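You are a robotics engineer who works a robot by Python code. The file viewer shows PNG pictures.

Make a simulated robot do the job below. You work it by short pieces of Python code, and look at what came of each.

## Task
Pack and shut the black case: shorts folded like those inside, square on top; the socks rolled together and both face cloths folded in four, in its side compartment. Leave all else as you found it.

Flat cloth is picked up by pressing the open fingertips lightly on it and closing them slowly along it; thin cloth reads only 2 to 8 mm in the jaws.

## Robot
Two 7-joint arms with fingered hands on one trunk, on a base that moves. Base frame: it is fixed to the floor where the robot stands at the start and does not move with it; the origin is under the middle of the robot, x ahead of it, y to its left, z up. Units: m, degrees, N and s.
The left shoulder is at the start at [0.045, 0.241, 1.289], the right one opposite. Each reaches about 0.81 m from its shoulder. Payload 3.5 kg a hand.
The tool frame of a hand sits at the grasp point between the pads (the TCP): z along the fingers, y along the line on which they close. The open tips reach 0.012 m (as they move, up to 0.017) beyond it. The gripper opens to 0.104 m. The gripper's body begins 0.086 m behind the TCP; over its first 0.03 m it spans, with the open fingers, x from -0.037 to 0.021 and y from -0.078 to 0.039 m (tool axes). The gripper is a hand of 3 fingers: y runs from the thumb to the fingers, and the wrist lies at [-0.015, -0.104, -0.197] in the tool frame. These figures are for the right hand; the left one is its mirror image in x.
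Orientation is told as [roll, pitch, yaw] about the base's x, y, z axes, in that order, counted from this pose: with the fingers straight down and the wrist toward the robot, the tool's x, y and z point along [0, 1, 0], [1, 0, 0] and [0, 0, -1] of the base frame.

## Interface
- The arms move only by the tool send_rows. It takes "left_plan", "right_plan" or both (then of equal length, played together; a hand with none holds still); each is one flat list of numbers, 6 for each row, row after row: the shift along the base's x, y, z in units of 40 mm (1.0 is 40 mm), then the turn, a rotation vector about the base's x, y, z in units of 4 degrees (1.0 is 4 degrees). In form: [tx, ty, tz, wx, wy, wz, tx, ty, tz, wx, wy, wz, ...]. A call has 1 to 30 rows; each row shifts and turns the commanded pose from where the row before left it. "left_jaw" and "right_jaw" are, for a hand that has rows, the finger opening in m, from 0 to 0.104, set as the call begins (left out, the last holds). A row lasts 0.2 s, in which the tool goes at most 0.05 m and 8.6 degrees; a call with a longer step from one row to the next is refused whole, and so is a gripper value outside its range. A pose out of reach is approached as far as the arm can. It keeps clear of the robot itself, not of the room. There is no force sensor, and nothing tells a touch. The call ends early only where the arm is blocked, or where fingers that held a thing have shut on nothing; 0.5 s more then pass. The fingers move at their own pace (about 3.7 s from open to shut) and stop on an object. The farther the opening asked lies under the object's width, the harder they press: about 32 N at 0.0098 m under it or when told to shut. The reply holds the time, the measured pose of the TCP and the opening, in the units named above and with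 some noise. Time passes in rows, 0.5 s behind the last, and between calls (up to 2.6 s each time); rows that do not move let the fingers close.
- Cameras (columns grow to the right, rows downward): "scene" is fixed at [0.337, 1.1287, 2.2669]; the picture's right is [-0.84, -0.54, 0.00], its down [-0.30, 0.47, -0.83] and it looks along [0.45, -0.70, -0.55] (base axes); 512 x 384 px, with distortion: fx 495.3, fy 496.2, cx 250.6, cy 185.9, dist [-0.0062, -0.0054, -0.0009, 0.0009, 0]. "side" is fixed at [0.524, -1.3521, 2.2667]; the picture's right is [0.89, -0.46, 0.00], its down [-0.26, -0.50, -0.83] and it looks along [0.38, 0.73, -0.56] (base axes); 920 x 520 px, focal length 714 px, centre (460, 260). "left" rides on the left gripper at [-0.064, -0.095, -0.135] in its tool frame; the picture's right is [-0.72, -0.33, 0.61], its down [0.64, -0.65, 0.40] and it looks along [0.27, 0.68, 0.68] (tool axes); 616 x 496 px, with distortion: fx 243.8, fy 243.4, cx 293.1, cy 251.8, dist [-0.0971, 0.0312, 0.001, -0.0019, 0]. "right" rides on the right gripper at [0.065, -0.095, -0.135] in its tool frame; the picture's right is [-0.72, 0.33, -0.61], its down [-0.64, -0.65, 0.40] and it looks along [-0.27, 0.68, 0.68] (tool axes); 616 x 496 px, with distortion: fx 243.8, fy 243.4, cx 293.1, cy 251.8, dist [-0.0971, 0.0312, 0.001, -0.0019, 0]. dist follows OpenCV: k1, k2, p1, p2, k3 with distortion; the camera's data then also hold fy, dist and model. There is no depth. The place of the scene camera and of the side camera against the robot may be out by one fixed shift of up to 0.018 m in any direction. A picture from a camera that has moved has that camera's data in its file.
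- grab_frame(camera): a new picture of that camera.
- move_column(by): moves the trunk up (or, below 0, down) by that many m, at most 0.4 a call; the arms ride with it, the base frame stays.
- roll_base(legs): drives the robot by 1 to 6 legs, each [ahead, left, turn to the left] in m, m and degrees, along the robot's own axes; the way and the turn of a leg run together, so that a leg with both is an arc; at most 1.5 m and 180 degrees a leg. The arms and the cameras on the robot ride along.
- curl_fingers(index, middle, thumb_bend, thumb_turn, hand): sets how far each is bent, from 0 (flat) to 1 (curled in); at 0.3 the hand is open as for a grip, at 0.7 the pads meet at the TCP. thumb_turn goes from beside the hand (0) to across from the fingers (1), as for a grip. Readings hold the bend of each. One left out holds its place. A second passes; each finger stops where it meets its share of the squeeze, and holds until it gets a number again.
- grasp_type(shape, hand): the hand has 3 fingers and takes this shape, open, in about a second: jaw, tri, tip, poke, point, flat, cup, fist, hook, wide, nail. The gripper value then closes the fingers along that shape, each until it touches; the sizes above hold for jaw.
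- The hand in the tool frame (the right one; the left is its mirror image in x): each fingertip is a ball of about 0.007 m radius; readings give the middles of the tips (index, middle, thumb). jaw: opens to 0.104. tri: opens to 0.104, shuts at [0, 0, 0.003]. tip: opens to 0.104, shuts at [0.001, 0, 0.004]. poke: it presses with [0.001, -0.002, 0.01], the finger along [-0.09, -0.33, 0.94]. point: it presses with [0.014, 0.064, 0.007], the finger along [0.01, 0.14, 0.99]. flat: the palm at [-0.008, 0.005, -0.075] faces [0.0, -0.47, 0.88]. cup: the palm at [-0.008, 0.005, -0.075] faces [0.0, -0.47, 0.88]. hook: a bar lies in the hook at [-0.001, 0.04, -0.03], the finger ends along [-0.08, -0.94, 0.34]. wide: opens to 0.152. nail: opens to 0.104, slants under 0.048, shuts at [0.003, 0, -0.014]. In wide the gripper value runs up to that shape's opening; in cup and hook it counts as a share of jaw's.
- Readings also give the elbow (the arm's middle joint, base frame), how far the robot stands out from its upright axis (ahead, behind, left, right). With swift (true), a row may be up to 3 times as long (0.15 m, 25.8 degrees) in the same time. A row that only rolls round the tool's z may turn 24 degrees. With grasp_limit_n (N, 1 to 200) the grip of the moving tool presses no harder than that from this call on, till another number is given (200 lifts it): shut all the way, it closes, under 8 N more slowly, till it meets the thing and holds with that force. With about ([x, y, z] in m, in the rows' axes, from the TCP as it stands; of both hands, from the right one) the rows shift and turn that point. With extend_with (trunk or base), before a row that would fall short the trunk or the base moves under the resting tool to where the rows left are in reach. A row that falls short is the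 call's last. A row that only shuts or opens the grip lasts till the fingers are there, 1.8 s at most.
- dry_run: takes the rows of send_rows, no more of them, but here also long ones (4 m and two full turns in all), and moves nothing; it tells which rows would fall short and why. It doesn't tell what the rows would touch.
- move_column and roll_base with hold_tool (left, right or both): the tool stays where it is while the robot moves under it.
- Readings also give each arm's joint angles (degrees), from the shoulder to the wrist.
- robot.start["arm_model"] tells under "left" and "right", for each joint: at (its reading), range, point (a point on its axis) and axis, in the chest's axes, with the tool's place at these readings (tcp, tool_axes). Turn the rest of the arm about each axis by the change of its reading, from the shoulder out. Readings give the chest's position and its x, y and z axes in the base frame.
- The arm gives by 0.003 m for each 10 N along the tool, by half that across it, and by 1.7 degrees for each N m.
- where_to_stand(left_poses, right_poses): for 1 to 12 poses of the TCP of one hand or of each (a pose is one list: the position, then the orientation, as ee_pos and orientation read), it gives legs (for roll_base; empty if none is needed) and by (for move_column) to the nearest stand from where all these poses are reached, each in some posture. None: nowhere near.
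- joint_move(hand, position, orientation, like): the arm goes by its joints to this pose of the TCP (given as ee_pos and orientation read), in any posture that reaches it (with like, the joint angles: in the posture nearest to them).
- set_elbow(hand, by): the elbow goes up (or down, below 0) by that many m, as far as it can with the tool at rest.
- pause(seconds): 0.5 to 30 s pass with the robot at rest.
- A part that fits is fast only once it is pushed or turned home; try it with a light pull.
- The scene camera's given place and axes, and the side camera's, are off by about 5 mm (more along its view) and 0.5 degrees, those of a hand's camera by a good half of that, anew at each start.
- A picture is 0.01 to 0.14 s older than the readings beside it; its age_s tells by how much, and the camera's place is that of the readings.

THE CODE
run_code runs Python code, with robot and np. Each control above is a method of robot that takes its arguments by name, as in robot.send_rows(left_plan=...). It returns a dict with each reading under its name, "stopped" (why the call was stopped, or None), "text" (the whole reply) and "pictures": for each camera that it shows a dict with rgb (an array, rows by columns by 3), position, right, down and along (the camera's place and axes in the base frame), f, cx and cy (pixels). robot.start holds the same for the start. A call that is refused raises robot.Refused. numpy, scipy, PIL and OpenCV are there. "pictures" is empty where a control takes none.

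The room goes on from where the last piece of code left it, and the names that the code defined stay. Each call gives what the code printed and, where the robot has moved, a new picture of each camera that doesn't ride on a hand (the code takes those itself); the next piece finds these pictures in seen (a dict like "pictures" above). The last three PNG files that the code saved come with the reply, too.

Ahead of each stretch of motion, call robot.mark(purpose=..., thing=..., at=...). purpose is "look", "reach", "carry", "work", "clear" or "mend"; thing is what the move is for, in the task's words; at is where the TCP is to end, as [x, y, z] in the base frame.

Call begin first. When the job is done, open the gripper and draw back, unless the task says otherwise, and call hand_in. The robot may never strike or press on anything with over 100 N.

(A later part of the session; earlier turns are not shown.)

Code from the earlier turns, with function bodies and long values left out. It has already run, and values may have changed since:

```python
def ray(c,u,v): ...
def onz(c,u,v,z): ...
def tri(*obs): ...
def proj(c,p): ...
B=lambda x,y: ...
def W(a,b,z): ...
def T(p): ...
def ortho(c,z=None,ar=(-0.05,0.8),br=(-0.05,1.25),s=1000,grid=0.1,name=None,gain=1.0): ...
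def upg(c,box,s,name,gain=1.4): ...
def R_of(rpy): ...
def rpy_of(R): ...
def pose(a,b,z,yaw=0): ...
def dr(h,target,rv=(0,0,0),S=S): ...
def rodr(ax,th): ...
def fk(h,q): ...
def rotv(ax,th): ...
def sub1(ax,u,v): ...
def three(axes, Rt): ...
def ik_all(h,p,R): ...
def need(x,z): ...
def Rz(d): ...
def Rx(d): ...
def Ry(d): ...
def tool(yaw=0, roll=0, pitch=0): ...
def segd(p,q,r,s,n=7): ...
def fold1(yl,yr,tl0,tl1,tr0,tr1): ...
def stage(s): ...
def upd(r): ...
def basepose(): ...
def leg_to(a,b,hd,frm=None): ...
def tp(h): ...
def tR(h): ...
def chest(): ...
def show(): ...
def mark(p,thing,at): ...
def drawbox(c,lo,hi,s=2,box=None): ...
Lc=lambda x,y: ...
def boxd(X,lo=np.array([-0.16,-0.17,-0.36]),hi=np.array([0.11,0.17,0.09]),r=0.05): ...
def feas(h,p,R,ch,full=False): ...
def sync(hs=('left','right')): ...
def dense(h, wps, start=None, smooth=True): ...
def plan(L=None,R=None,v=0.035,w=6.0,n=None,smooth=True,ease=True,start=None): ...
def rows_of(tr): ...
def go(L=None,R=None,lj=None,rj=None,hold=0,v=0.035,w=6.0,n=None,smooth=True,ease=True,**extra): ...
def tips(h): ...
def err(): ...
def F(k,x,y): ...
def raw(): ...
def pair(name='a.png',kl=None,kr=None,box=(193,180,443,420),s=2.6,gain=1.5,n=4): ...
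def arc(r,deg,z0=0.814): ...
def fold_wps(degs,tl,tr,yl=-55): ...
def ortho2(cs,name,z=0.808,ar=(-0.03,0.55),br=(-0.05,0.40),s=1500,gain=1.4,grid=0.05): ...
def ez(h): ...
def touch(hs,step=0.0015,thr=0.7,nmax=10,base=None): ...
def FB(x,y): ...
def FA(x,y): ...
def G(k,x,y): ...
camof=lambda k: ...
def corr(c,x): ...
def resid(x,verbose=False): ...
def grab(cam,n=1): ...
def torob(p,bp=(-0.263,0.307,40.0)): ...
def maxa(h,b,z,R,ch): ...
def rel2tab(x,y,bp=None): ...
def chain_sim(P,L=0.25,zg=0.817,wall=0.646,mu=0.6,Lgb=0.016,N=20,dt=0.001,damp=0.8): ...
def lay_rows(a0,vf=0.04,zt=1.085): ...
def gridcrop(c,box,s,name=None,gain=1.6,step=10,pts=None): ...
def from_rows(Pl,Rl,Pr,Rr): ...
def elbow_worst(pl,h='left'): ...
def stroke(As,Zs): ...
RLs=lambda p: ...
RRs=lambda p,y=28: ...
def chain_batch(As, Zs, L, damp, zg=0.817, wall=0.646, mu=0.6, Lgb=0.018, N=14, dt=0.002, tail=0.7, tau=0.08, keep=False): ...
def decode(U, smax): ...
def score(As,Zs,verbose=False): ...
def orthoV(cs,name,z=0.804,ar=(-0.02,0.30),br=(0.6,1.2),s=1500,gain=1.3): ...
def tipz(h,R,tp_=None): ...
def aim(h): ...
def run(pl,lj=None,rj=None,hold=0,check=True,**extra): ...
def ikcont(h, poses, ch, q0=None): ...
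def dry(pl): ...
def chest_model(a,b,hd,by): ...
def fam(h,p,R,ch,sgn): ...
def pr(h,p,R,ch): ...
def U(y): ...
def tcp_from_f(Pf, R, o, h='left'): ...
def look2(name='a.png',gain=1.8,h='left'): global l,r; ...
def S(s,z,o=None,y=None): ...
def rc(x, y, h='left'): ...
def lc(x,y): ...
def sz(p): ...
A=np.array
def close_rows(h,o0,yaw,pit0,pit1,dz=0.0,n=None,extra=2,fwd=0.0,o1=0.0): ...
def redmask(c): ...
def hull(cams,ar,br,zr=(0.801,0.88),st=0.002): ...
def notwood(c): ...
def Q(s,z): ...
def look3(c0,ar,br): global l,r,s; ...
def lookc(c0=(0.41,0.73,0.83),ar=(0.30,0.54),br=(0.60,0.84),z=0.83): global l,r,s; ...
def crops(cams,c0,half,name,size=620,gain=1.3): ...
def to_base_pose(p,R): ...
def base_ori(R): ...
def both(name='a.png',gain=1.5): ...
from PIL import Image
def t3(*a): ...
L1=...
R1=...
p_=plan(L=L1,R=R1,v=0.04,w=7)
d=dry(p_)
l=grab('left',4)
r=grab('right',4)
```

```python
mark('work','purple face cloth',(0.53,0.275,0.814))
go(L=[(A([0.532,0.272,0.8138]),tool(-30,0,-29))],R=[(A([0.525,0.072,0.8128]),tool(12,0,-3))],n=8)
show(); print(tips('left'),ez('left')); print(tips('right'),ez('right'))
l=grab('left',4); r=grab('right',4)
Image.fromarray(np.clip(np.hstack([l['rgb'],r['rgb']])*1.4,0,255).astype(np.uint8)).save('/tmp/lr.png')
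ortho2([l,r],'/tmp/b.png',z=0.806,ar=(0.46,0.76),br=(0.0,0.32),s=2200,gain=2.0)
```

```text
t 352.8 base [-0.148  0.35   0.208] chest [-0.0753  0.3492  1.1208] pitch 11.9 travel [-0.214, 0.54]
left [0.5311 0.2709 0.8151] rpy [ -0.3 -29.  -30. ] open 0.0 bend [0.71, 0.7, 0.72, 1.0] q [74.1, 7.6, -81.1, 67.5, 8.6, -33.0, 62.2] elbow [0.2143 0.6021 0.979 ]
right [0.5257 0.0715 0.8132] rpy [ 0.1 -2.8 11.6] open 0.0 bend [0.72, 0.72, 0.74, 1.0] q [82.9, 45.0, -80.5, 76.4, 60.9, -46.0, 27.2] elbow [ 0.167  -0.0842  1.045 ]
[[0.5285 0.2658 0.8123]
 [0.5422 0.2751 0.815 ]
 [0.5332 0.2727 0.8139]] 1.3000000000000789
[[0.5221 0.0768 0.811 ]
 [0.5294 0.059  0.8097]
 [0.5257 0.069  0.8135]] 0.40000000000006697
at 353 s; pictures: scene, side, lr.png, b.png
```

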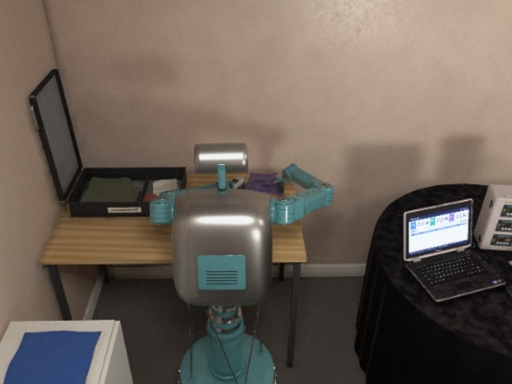

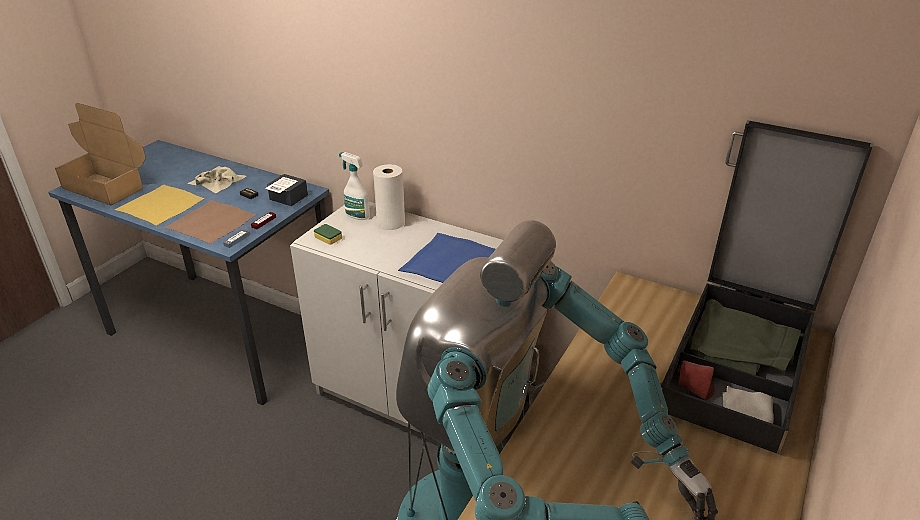

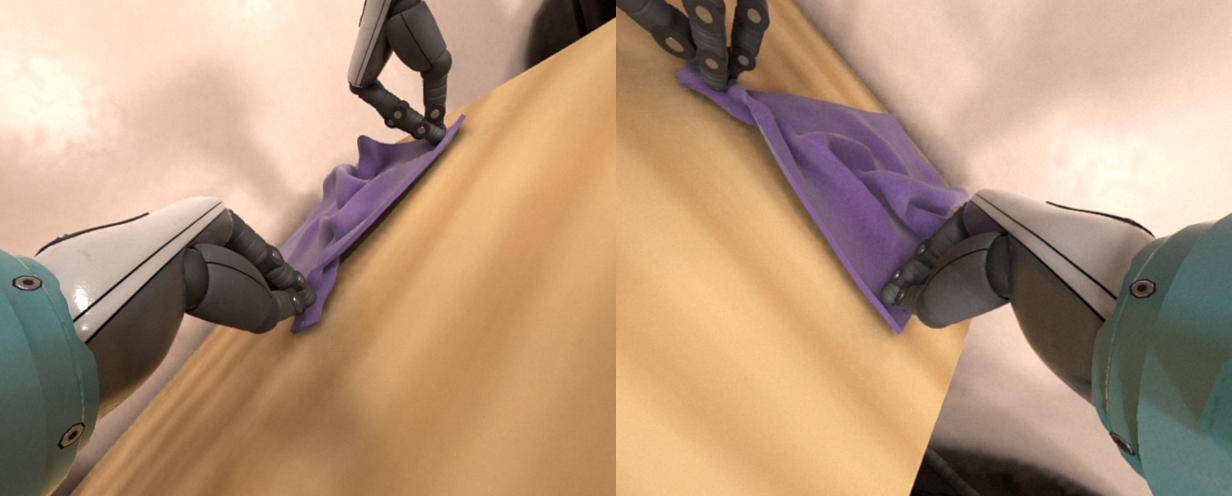

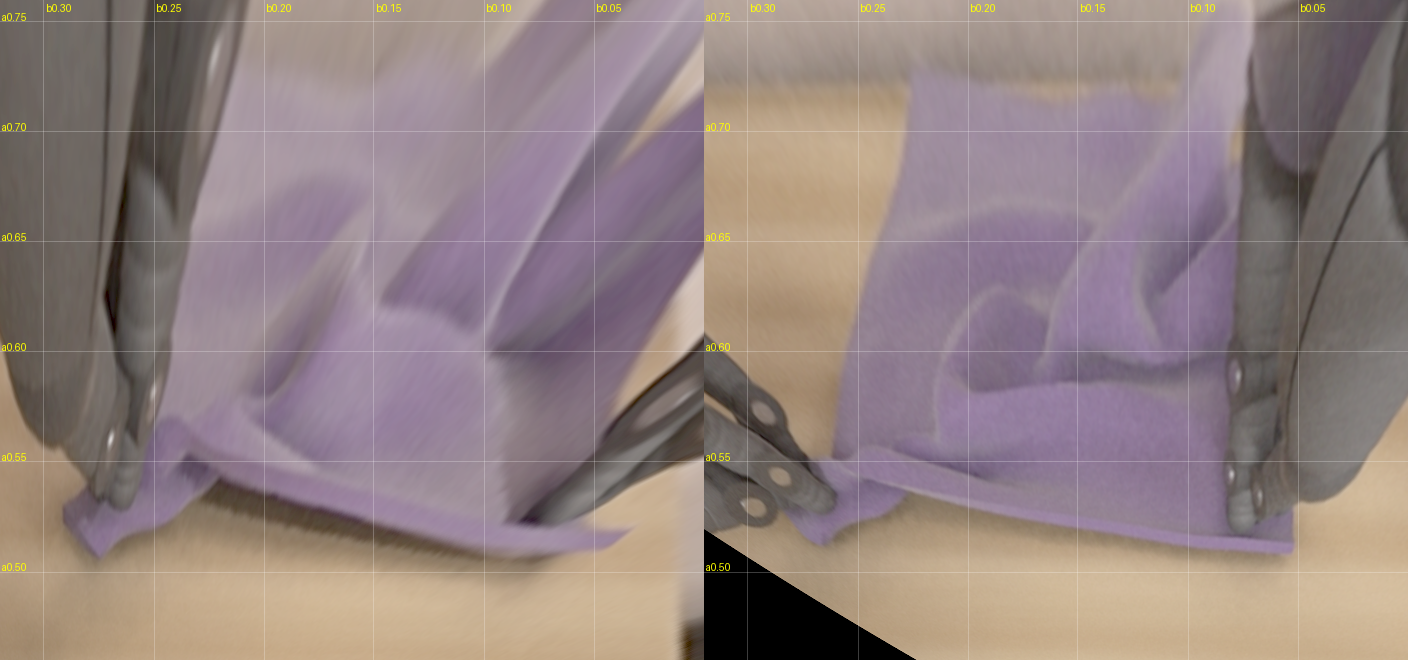

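```python
gridcrop(l,(260,200,400,350),7,name='/tmp/a.png',gain=2.4,step=10)
gridcrop(r,(40,40,220,190),6,name='/tmp/b.png',gain=2.4,step=10)
```

```text
at 353 s; pictures: a.png, b.png
```

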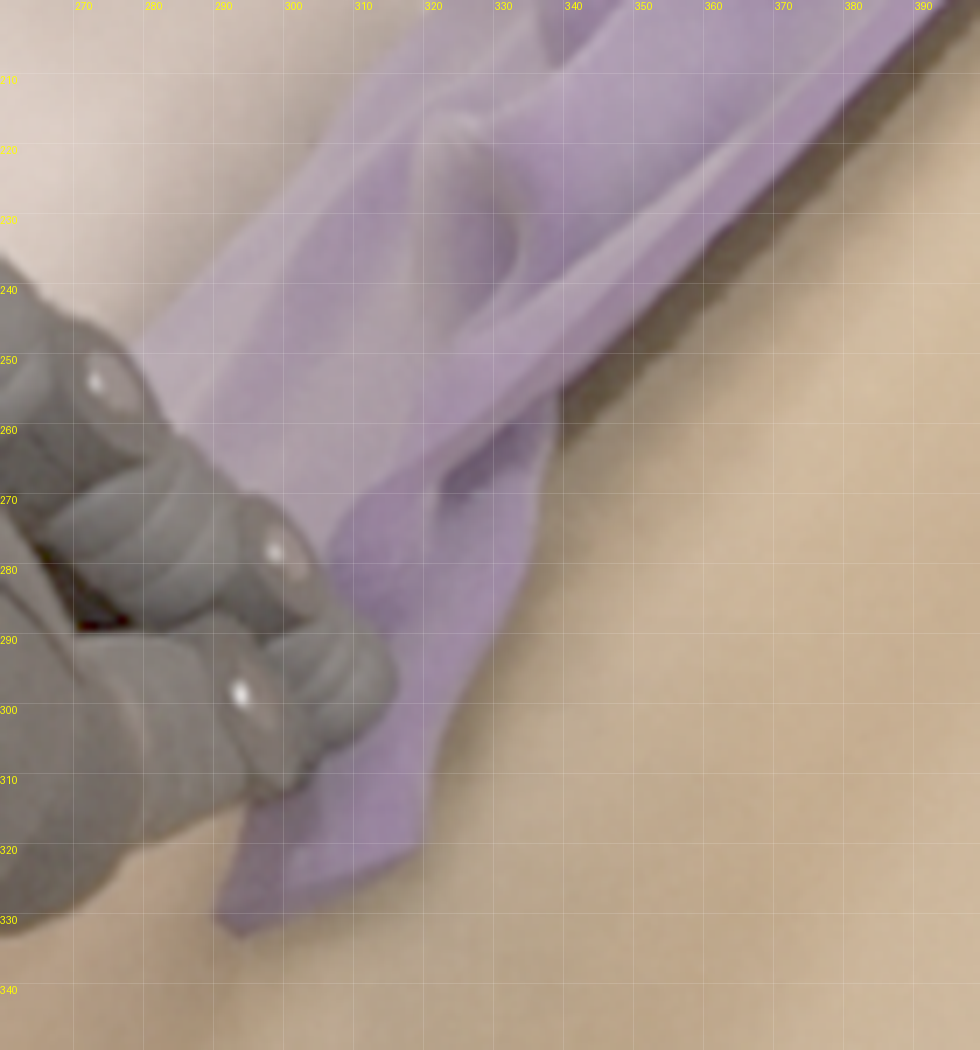

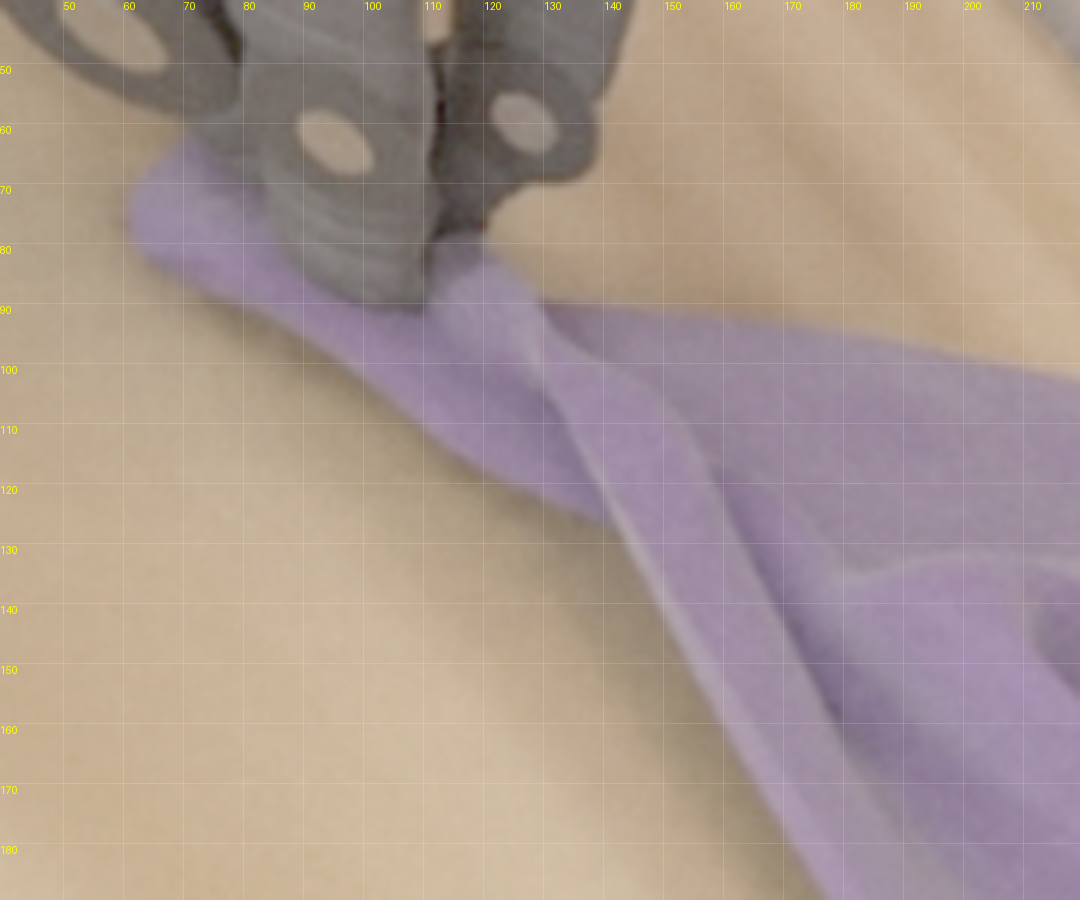

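```python
Lw=[(A([0.48,0.36,0.8134]),tool(-25,0,-29)),(A([0.425,0.435,0.8132]),tool(-19,0,-29)),(A([0.385,0.458,0.813]),tool(-16,0,-29)),(A([0.35,0.462,0.813]),tool(-15,0,-29))]
Rw=[(A([0.475,0.16,0.8123]),tool(10,0,-3)),(A([0.422,0.235,0.8122]),tool(8,0,-3)),(A([0.383,0.258,0.8122]),tool(7,0,-3)),(A([0.348,0.262,0.8122]),tool(6,0,-3))]
p_=plan(L=Lw,R=Rw,v=0.018,w=5); d=dry(p_); print(d)
mark('work','purple face cloth',(0.35,0.462,0.813))
run(p_)
show(); print(tips('left'),ez('left')); print(tips('right'),ez('right'))
l=grab('left',4); r=grab('right',4); s=grab('side',3)
Image.fromarray(np.clip(np.hstack([l['rgb'],r['rgb']])*1.4,0,255).astype(np.uint8)).save('/tmp/lr.png')
ortho2([s,r],'/tmp/b.png',z=0.806,ar=(0.28,0.66),br=(0.15,0.55),s=1800,gain=1.8)
```

```text
every row is in reach
t 357.0 base [-0.148  0.35   0.208] chest [-0.0751  0.3489  1.1203] pitch 11.9 travel [-0.214, 0.54]
left [0.3502 0.4616 0.8142] rpy [ -0.2 -29.1 -14.8] open 0.0 bend [0.71, 0.7, 0.72, 1.0] q [51.9, 47.4, -76.9, 129.8, -14.0, -66.1, 77.2] elbow [0.0946 0.7927 0.948 ]
right [0.349  0.2618 0.8127] rpy [ 0.1 -2.9  5.8] open 0.0 bend [0.72, 0.72, 0.74, 1.0] q [75.7, 34.7, -84.2, 120.7, 27.7, -84.7, 79.4] elbow [ 0.1828 -0.0396  1.002 ]
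[[0.349  0.456  0.8114]
 [0.3599 0.4686 0.8141]
 [0.3518 0.4639 0.813 ]] 1.2000000000000899
[[0.346  0.2674 0.8105]
 [0.3515 0.249  0.8092]
 [0.3503 0.2584 0.8128]] 0.49999999999994493
at 357 s; pictures: scene, side, lr.png, b.png
```

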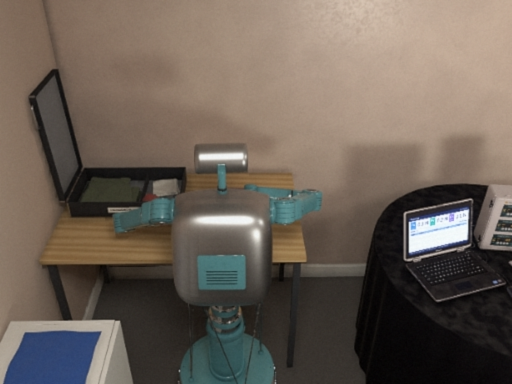

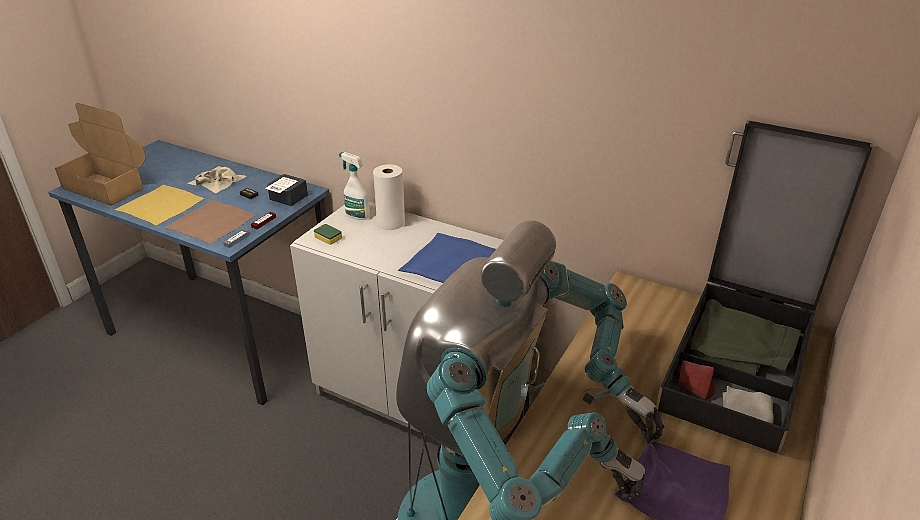

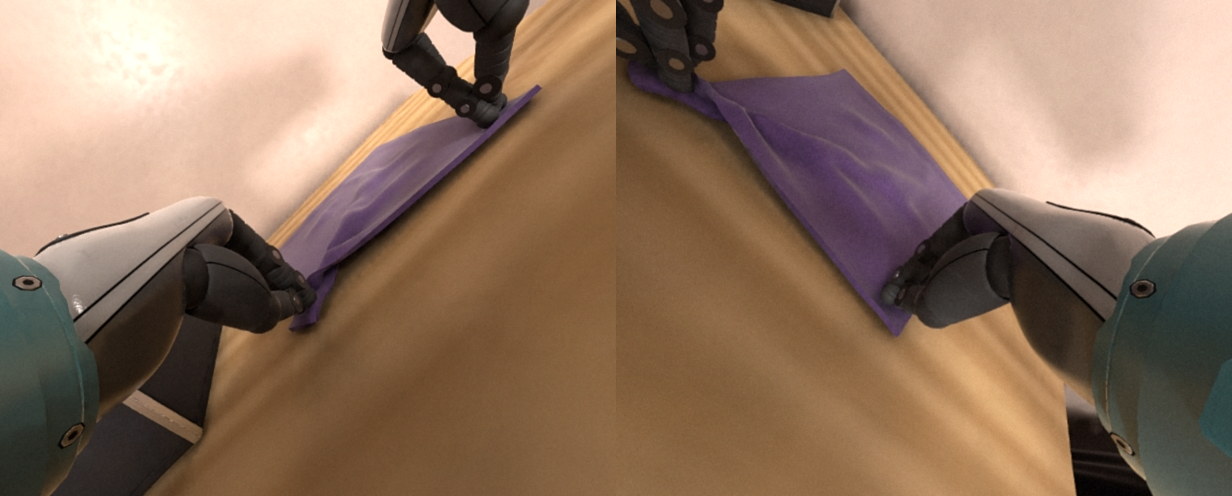

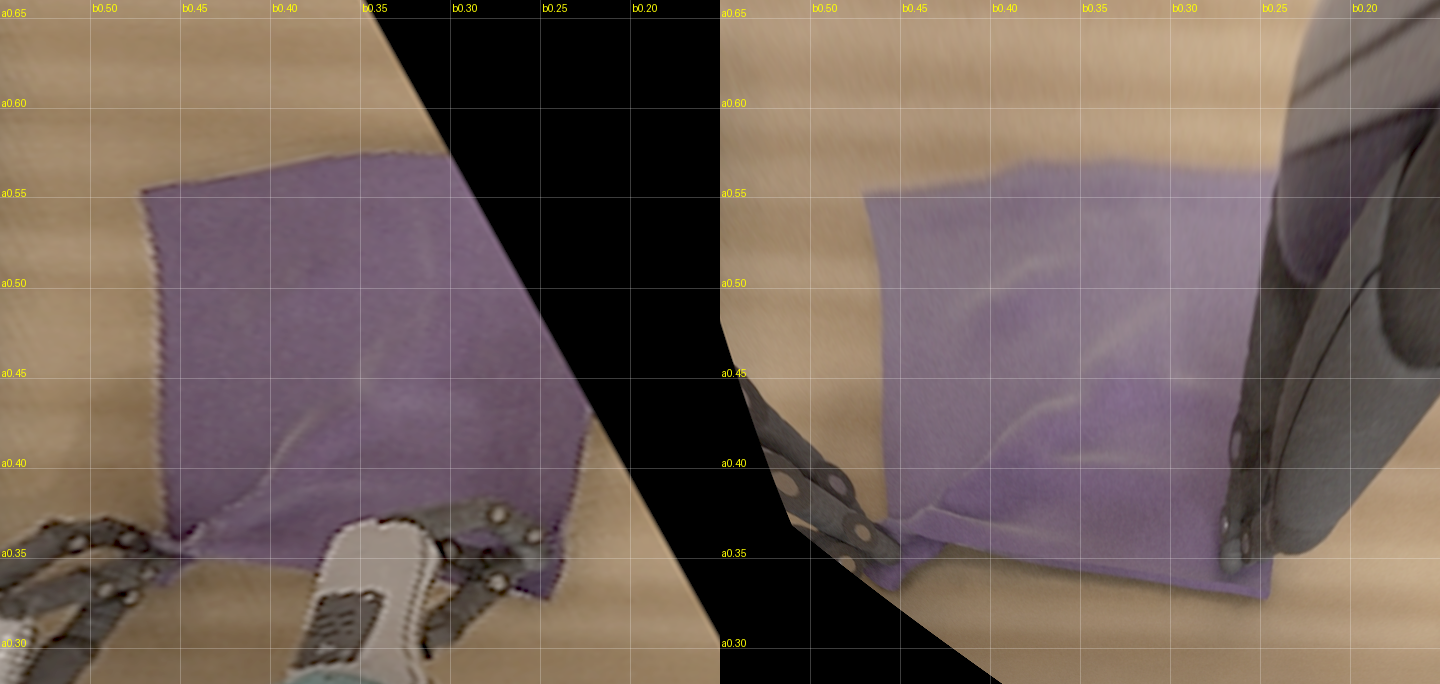

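```python
mark('reach','purple face cloth',(0.41,0.45,0.865))
go(L=[(A([0.352,0.462,0.838]),tool(-14,0,-27)),(A([0.41,0.452,0.868]),tool(-6,0,-10))],R=[(A([0.35,0.262,0.838]),tool(6,0,-3)),(A([0.41,0.248,0.868]),tool(4,0,-2))],lj=0.042,rj=0.042,n=7)
show()
l=grab('left',4); r=grab('right',4); s=grab('side',3)
Image.fromarray(np.clip(np.hstack([l['rgb'],r['rgb']])*1.4,0,255).astype(np.uint8)).save('/tmp/lr.png')
ortho2([s,l,r],'/tmp/b.png',z=0.805,ar=(0.28,0.62),br=(0.18,0.54),s=1500,gain=1.8)
```

```text
t 358.8 base [-0.148  0.35   0.208] chest [-0.0749  0.3491  1.1204] pitch 11.9 travel [-0.214, 0.54]
left [0.4086 0.4522 0.8679] rpy [-0.2 -9.7 -5.7] open 0.0413 bend [0.54, 0.54, 0.56, 1.0] q [70.3, 34.2, -67.4, 116.5, 25.2, -84.7, 65.3] elbow [0.1753 0.7369 0.987 ]
right [0.4106 0.248  0.8675] rpy [ 0.1 -2.1  4.1] open 0.0393 bend [0.54, 0.54, 0.54, 1.0] q [83.0, 33.6, -77.9, 110.5, 39.0, -83.0, 70.5] elbow [ 0.1991 -0.0347  1.036 ]
at 359 s; pictures: scene, side, lr.png, b.png
```

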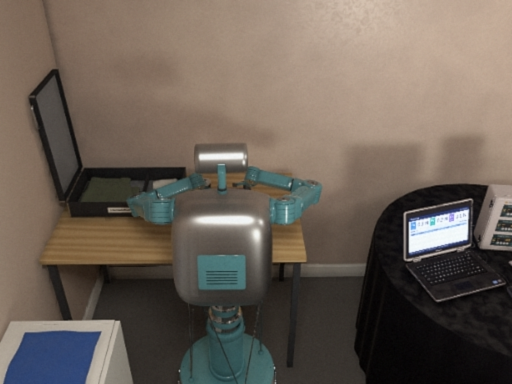

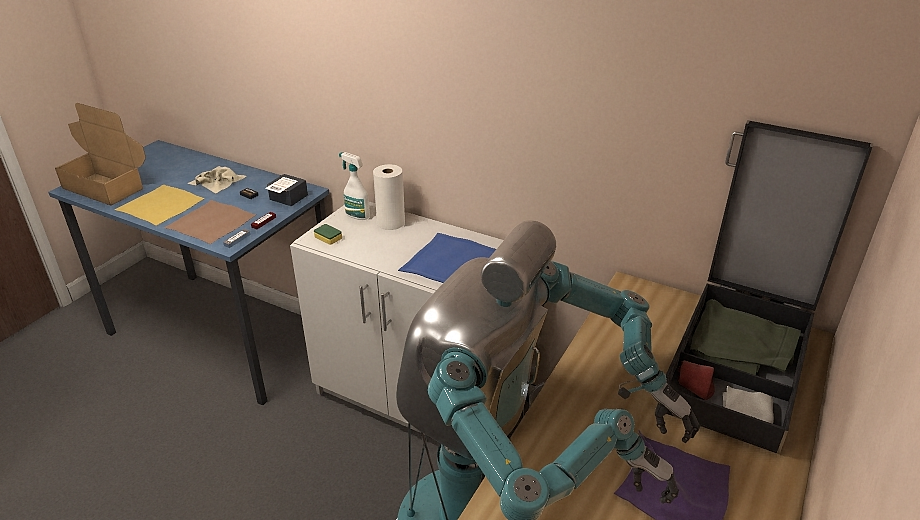

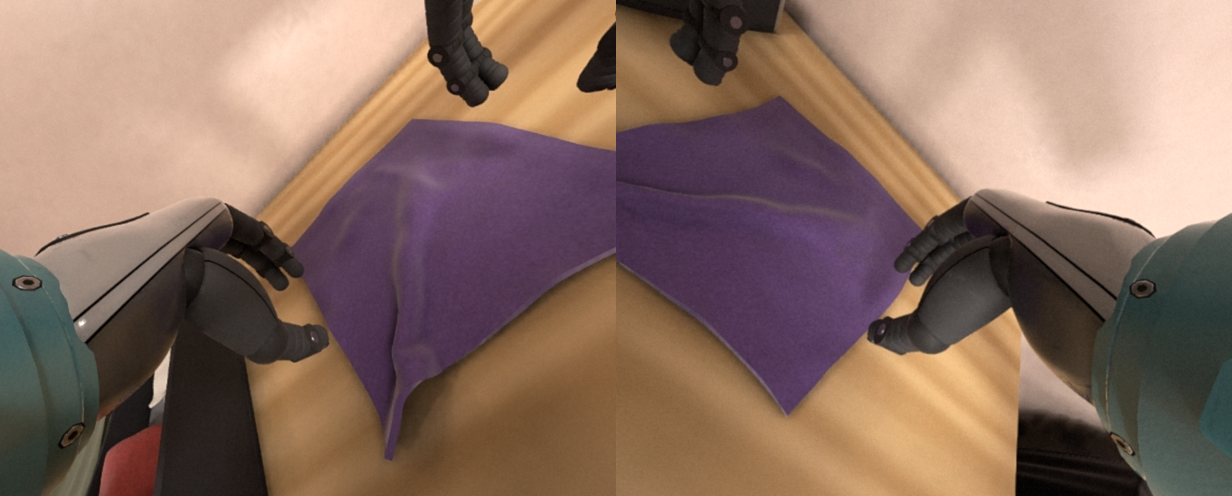

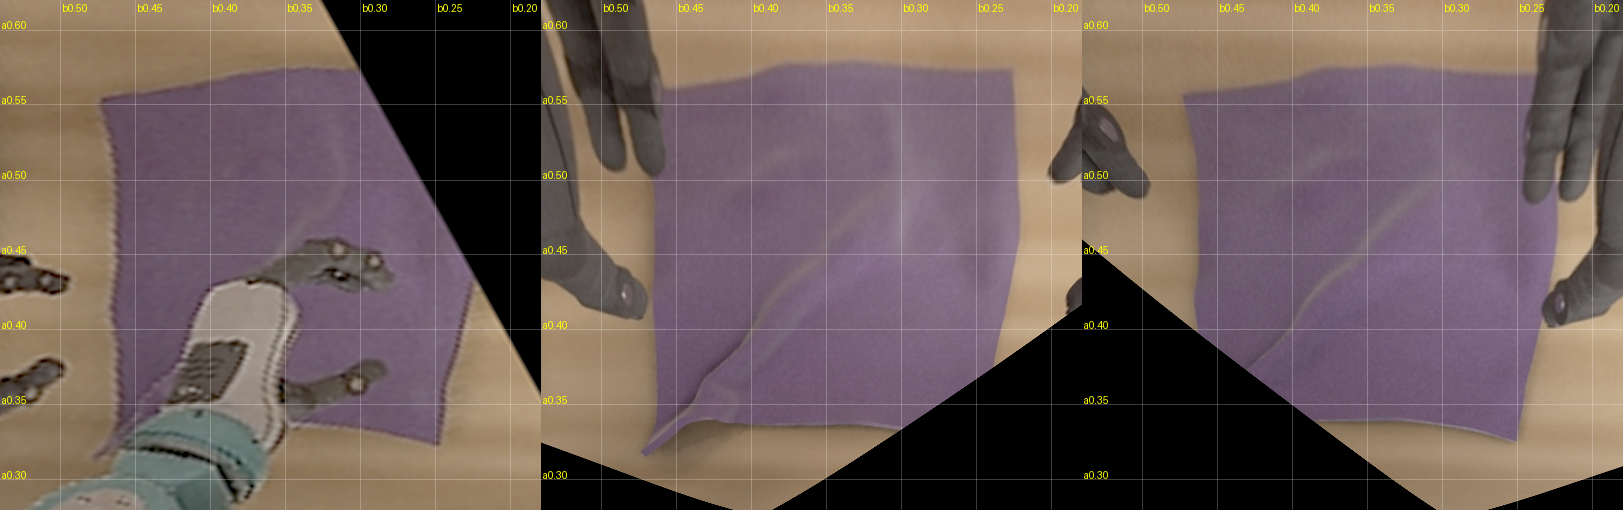

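```python
gridcrop(l,(330,300,490,480),6,name='/tmp/a.png',gain=2.4,step=10)
gridcrop(s,(610,420,740,520),8,name='/tmp/b.png',gain=2.0,step=10)
for nm,c,(u,v) in [('FL',r,(163.5,96)),('FR',l,(412,119.5)),('NR',r,(171.5,416)),('NL',l,(389,460))]:
    print(nm,np.round(T(onz(c,u,v,0.803)),3))
```

```text
FL [0.559 0.474 0.803]
FR [0.575 0.226 0.803]
NR [0.326 0.25  0.803]
NL [0.317 0.472 0.803]
at 359 s; pictures: a.png, b.png
```

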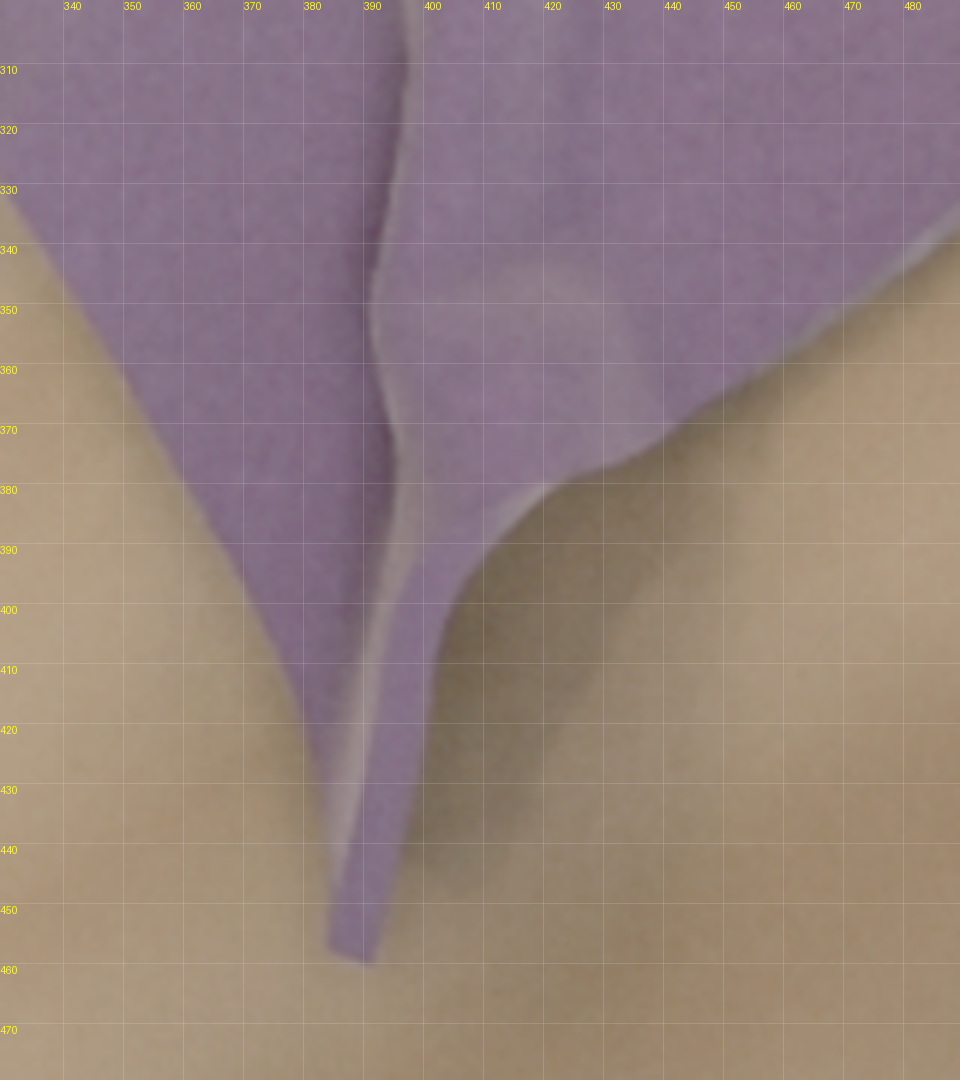

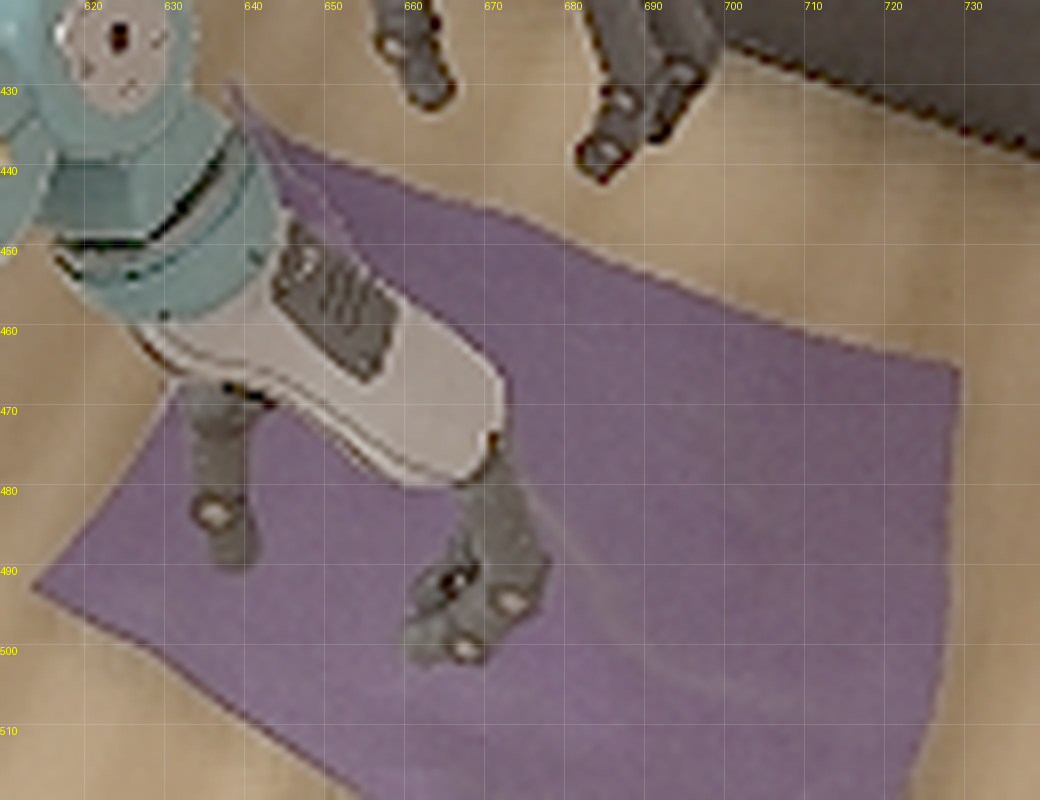

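```python
mark('reach','purple face cloth',(0.438,0.437,0.813))
go(L=[(A([0.434,0.44,0.84]),tool(-1,0,-2)),(A([0.4385,0.437,0.820]),tool(0,0,-1)),(A([0.4385,0.437,0.8128]),tool(0,0,-1))],
   R=[(A([0.443,0.25,0.84]),tool(6,0,-1)),(A([0.449,0.2505,0.820]),tool(6,0,-1)),(A([0.449,0.2505,0.8128]),tool(6,0,-1))],n=7)
show(); print(tips('left'),ez('left')); print(tips('right'),ez('right'))
l=grab('left',3); r=grab('right',3)
Image.fromarray(np.clip(np.hstack([l['rgb'],r['rgb']])*1.6,0,255).astype(np.uint8)).save('/tmp/lr.png')
```

```text
t 360.7 base [-0.148  0.35   0.208] chest [-0.0757  0.3491  1.1207] pitch 11.8 travel [-0.214, 0.54]
left [0.4375 0.4371 0.8143] rpy [-0.2 -1.1  0.3] open 0.0413 bend [0.54, 0.54, 0.55, 1.0] q [70.4, 25.2, -69.2, 98.4, 28.2, -83.0, 65.3] elbow [0.1925 0.6936 0.977 ]
right [0.4496 0.2503 0.8147] rpy [ 0.2 -0.8  5.8] open 0.0403 bend [0.54, 0.54, 0.54, 1.0] q [80.1, 29.8, -80.7, 96.3, 37.6, -71.7, 64.6] elbow [ 0.2024 -0.0166  1.018 ]
[[0.4655 0.4317 0.8113]
 [0.4663 0.4486 0.8107]
 [0.4088 0.4367 0.8107]] 1.5000000000000568
[[0.4775 0.2593 0.8115]
 [0.479  0.2421 0.8115]
 [0.4201 0.2467 0.8115]] 1.9000000000000128
at 361 s; pictures: scene, side, lr.png
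```

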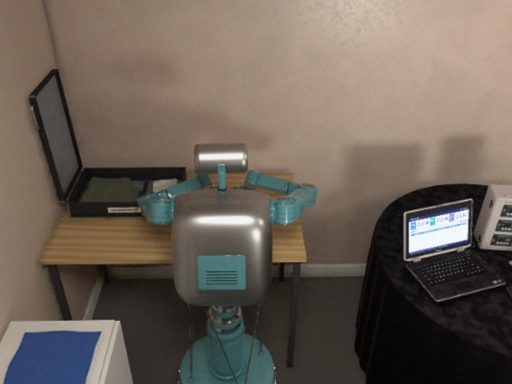

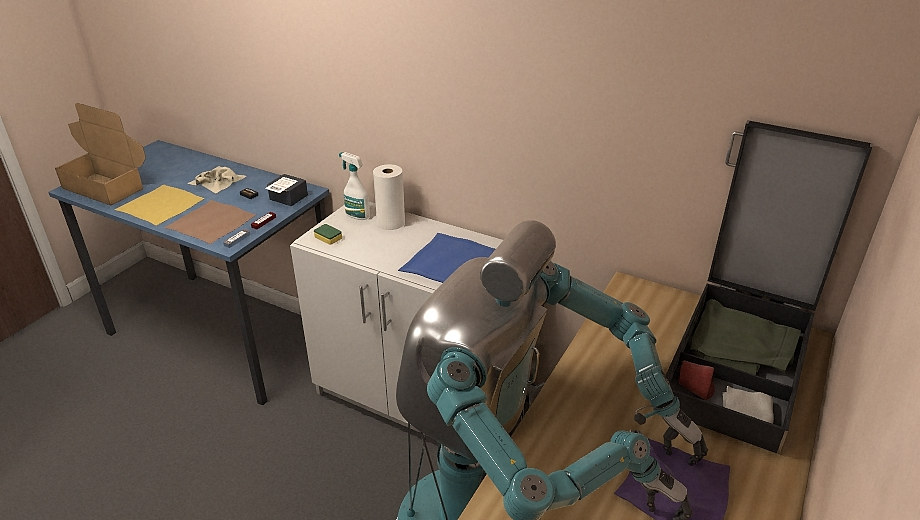

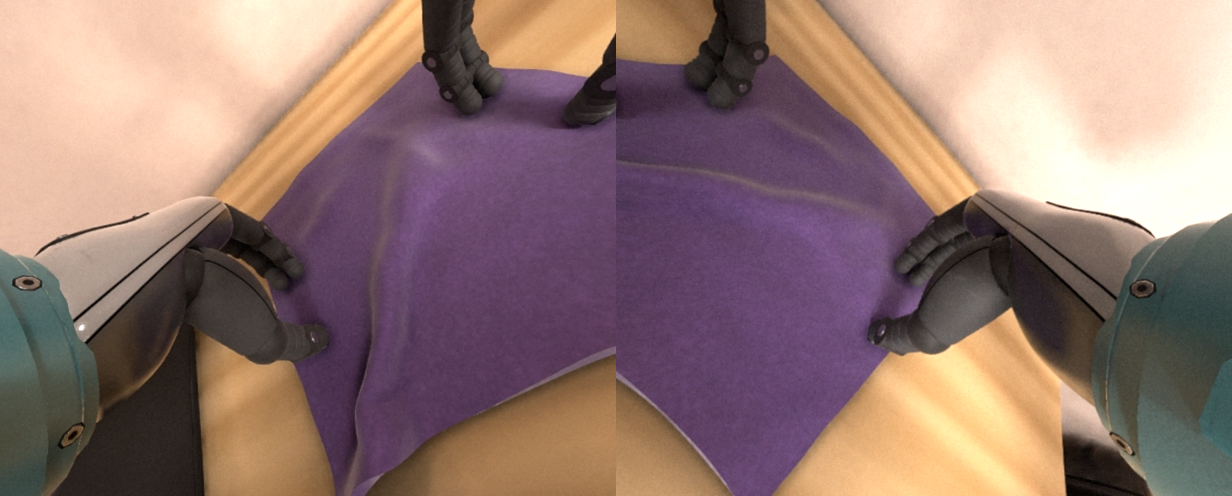

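```python
mark('work','purple face cloth',(0.438,0.437,0.813))
go(L=[(A([0.4385,0.437,0.8128]),None)],R=[(A([0.449,0.2505,0.8128]),None)],n=9,lj=0.0,rj=0.0)
show(); print(tips('left'),ez('left')); print(tips('right'),ez('right'))
l=grab('left',3); r=grab('right',3)
Image.fromarray(np.clip(np.hstack([l['rgb'],r['rgb']])*1.6,0,255).astype(np.uint8)).save('/tmp/lr.png')
both('/tmp/a.png',gain=2.2)
```

```text
t 364.6 base [-0.148  0.35   0.208] chest [-0.0758  0.3492  1.1205] pitch 11.8 travel [-0.214, 0.54]
left [0.4375 0.4371 0.8157] rpy [-0.2 -1.3  0.3] open 0.0 bend [0.7, 0.71, 0.69, 1.0] q [70.5, 25.3, -69.2, 98.5, 28.1, -83.1, 65.3] elbow [0.1925 0.6936 0.977 ]
right [0.4491 0.2512 0.815 ] rpy [ 0.2 -0.8  5.9] open 0.0 bend [0.7, 0.71, 0.68, 1.0] q [80.1, 29.8, -80.7, 96.4, 37.6, -71.7, 64.7] elbow [ 0.2024 -0.0166  1.018 ]
[[0.4398 0.4314 0.8117]
 [0.4379 0.4485 0.8124]
 [0.4255 0.4364 0.8115]] 2.9000000000000137
[[0.4517 0.2568 0.8116]
 [0.4548 0.2404 0.8108]
 [0.4367 0.2485 0.8106]] 2.1999999999999797
at 365 s; pictures: scene, side, lr.png, a.png
```

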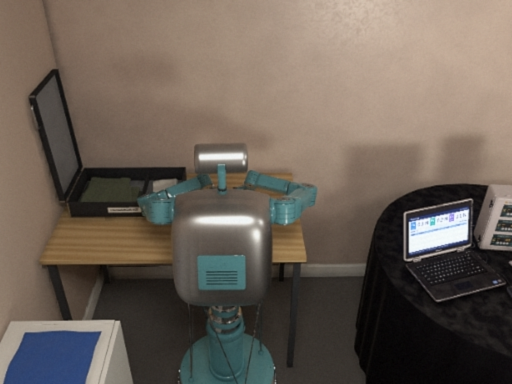

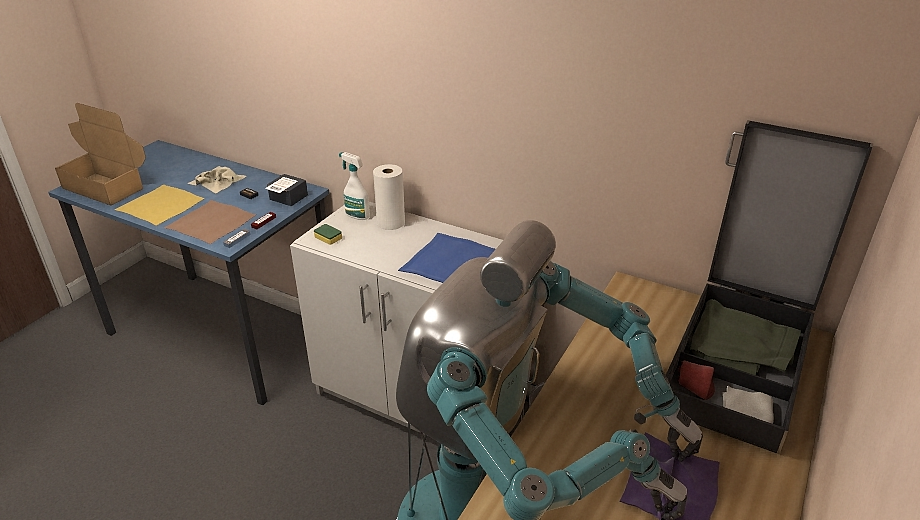

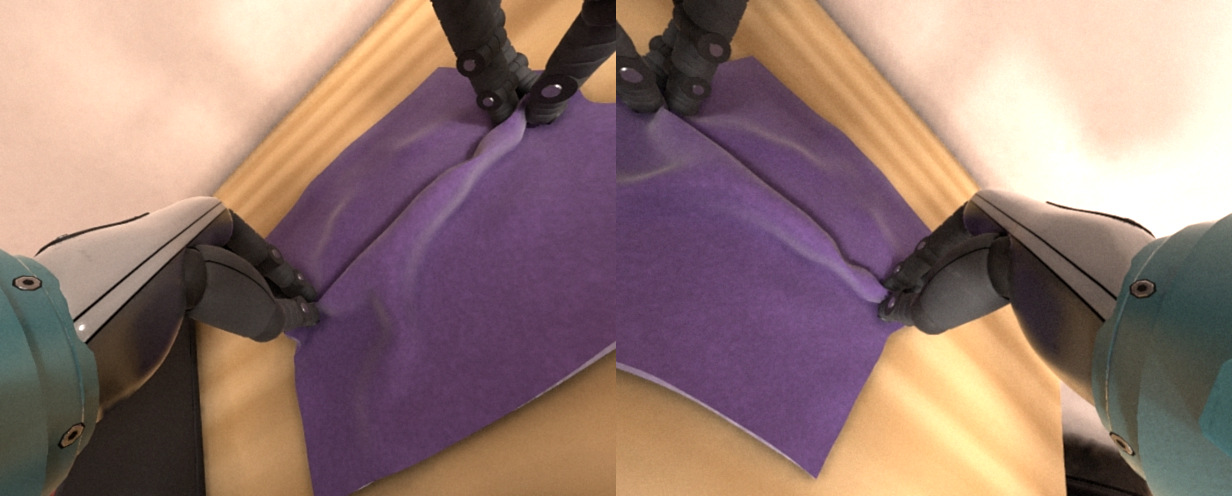

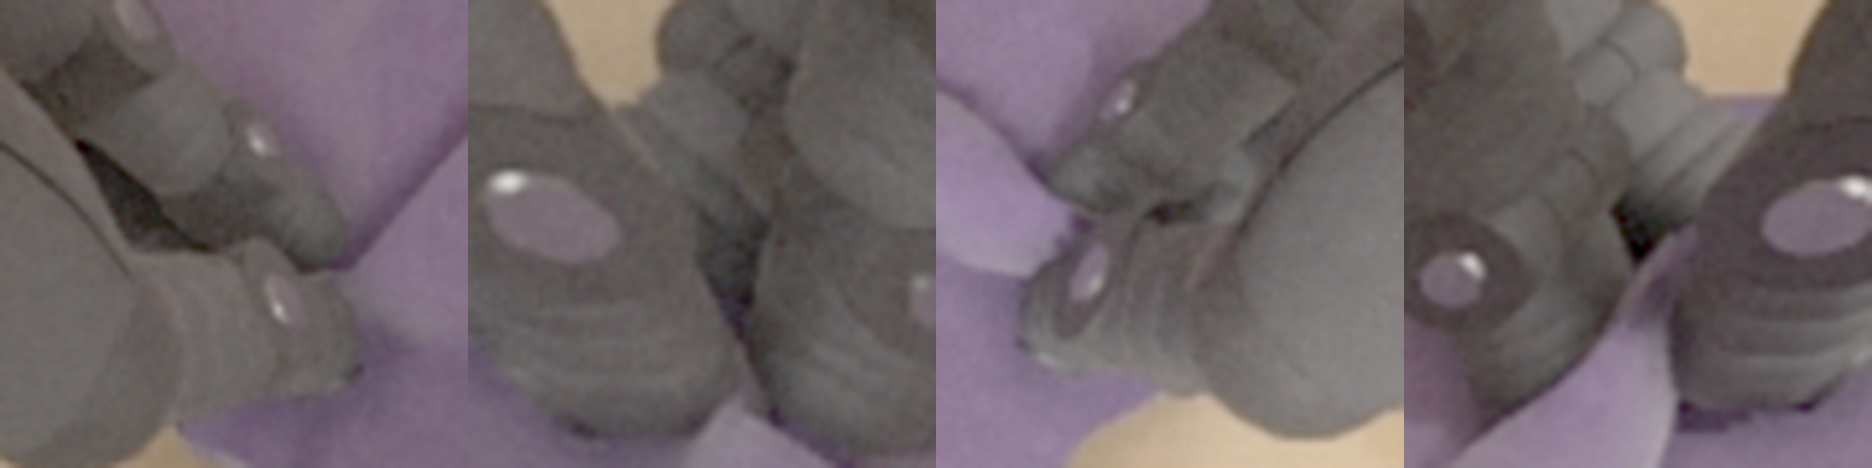

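```python
mark('work','purple face cloth',(0.45,0.445,0.943))
go(L=[(A([0.44,0.441,0.85]),None)],R=[(A([0.449,0.2485,0.85]),None)],n=5)
show(); print(tips('left')); print(tips('right'))
l=grab('left',3); r=grab('right',3)
Image.fromarray(np.clip(np.hstack([l['rgb'],r['rgb']])*1.6,0,255).astype(np.uint8)).save('/tmp/lr.png')
both('/tmp/a.png',gain=2.2)
```

```text
t 366.1 base [-0.148  0.35   0.208] chest [-0.0747  0.349   1.1204] pitch 11.9 travel [-0.214, 0.54]
left [0.4393 0.4409 0.8491] rpy [-0.1 -1.1  0.3] open 0.0 bend [0.7, 0.71, 0.69, 1.0] q [73.2, 25.7, -66.6, 100.6, 31.4, -87.0, 63.7] elbow [0.1983 0.697  0.99  ]
right [0.4493 0.2483 0.8497] rpy [ 0.1 -0.7  5.8] open 0.0 bend [0.7, 0.71, 0.68, 1.0] q [83.0, 30.6, -78.3, 98.8, 41.1, -75.7, 63.3] elbow [ 0.2056 -0.021   1.033 ]
[[0.4416 0.4352 0.8451]
 [0.4397 0.4523 0.8458]
 [0.4273 0.4403 0.845 ]]
[[0.4519 0.2539 0.8462]
 [0.4549 0.2376 0.8455]
 [0.4368 0.2457 0.8453]]
at 366 s; pictures: scene, side, lr.png, a.png
```

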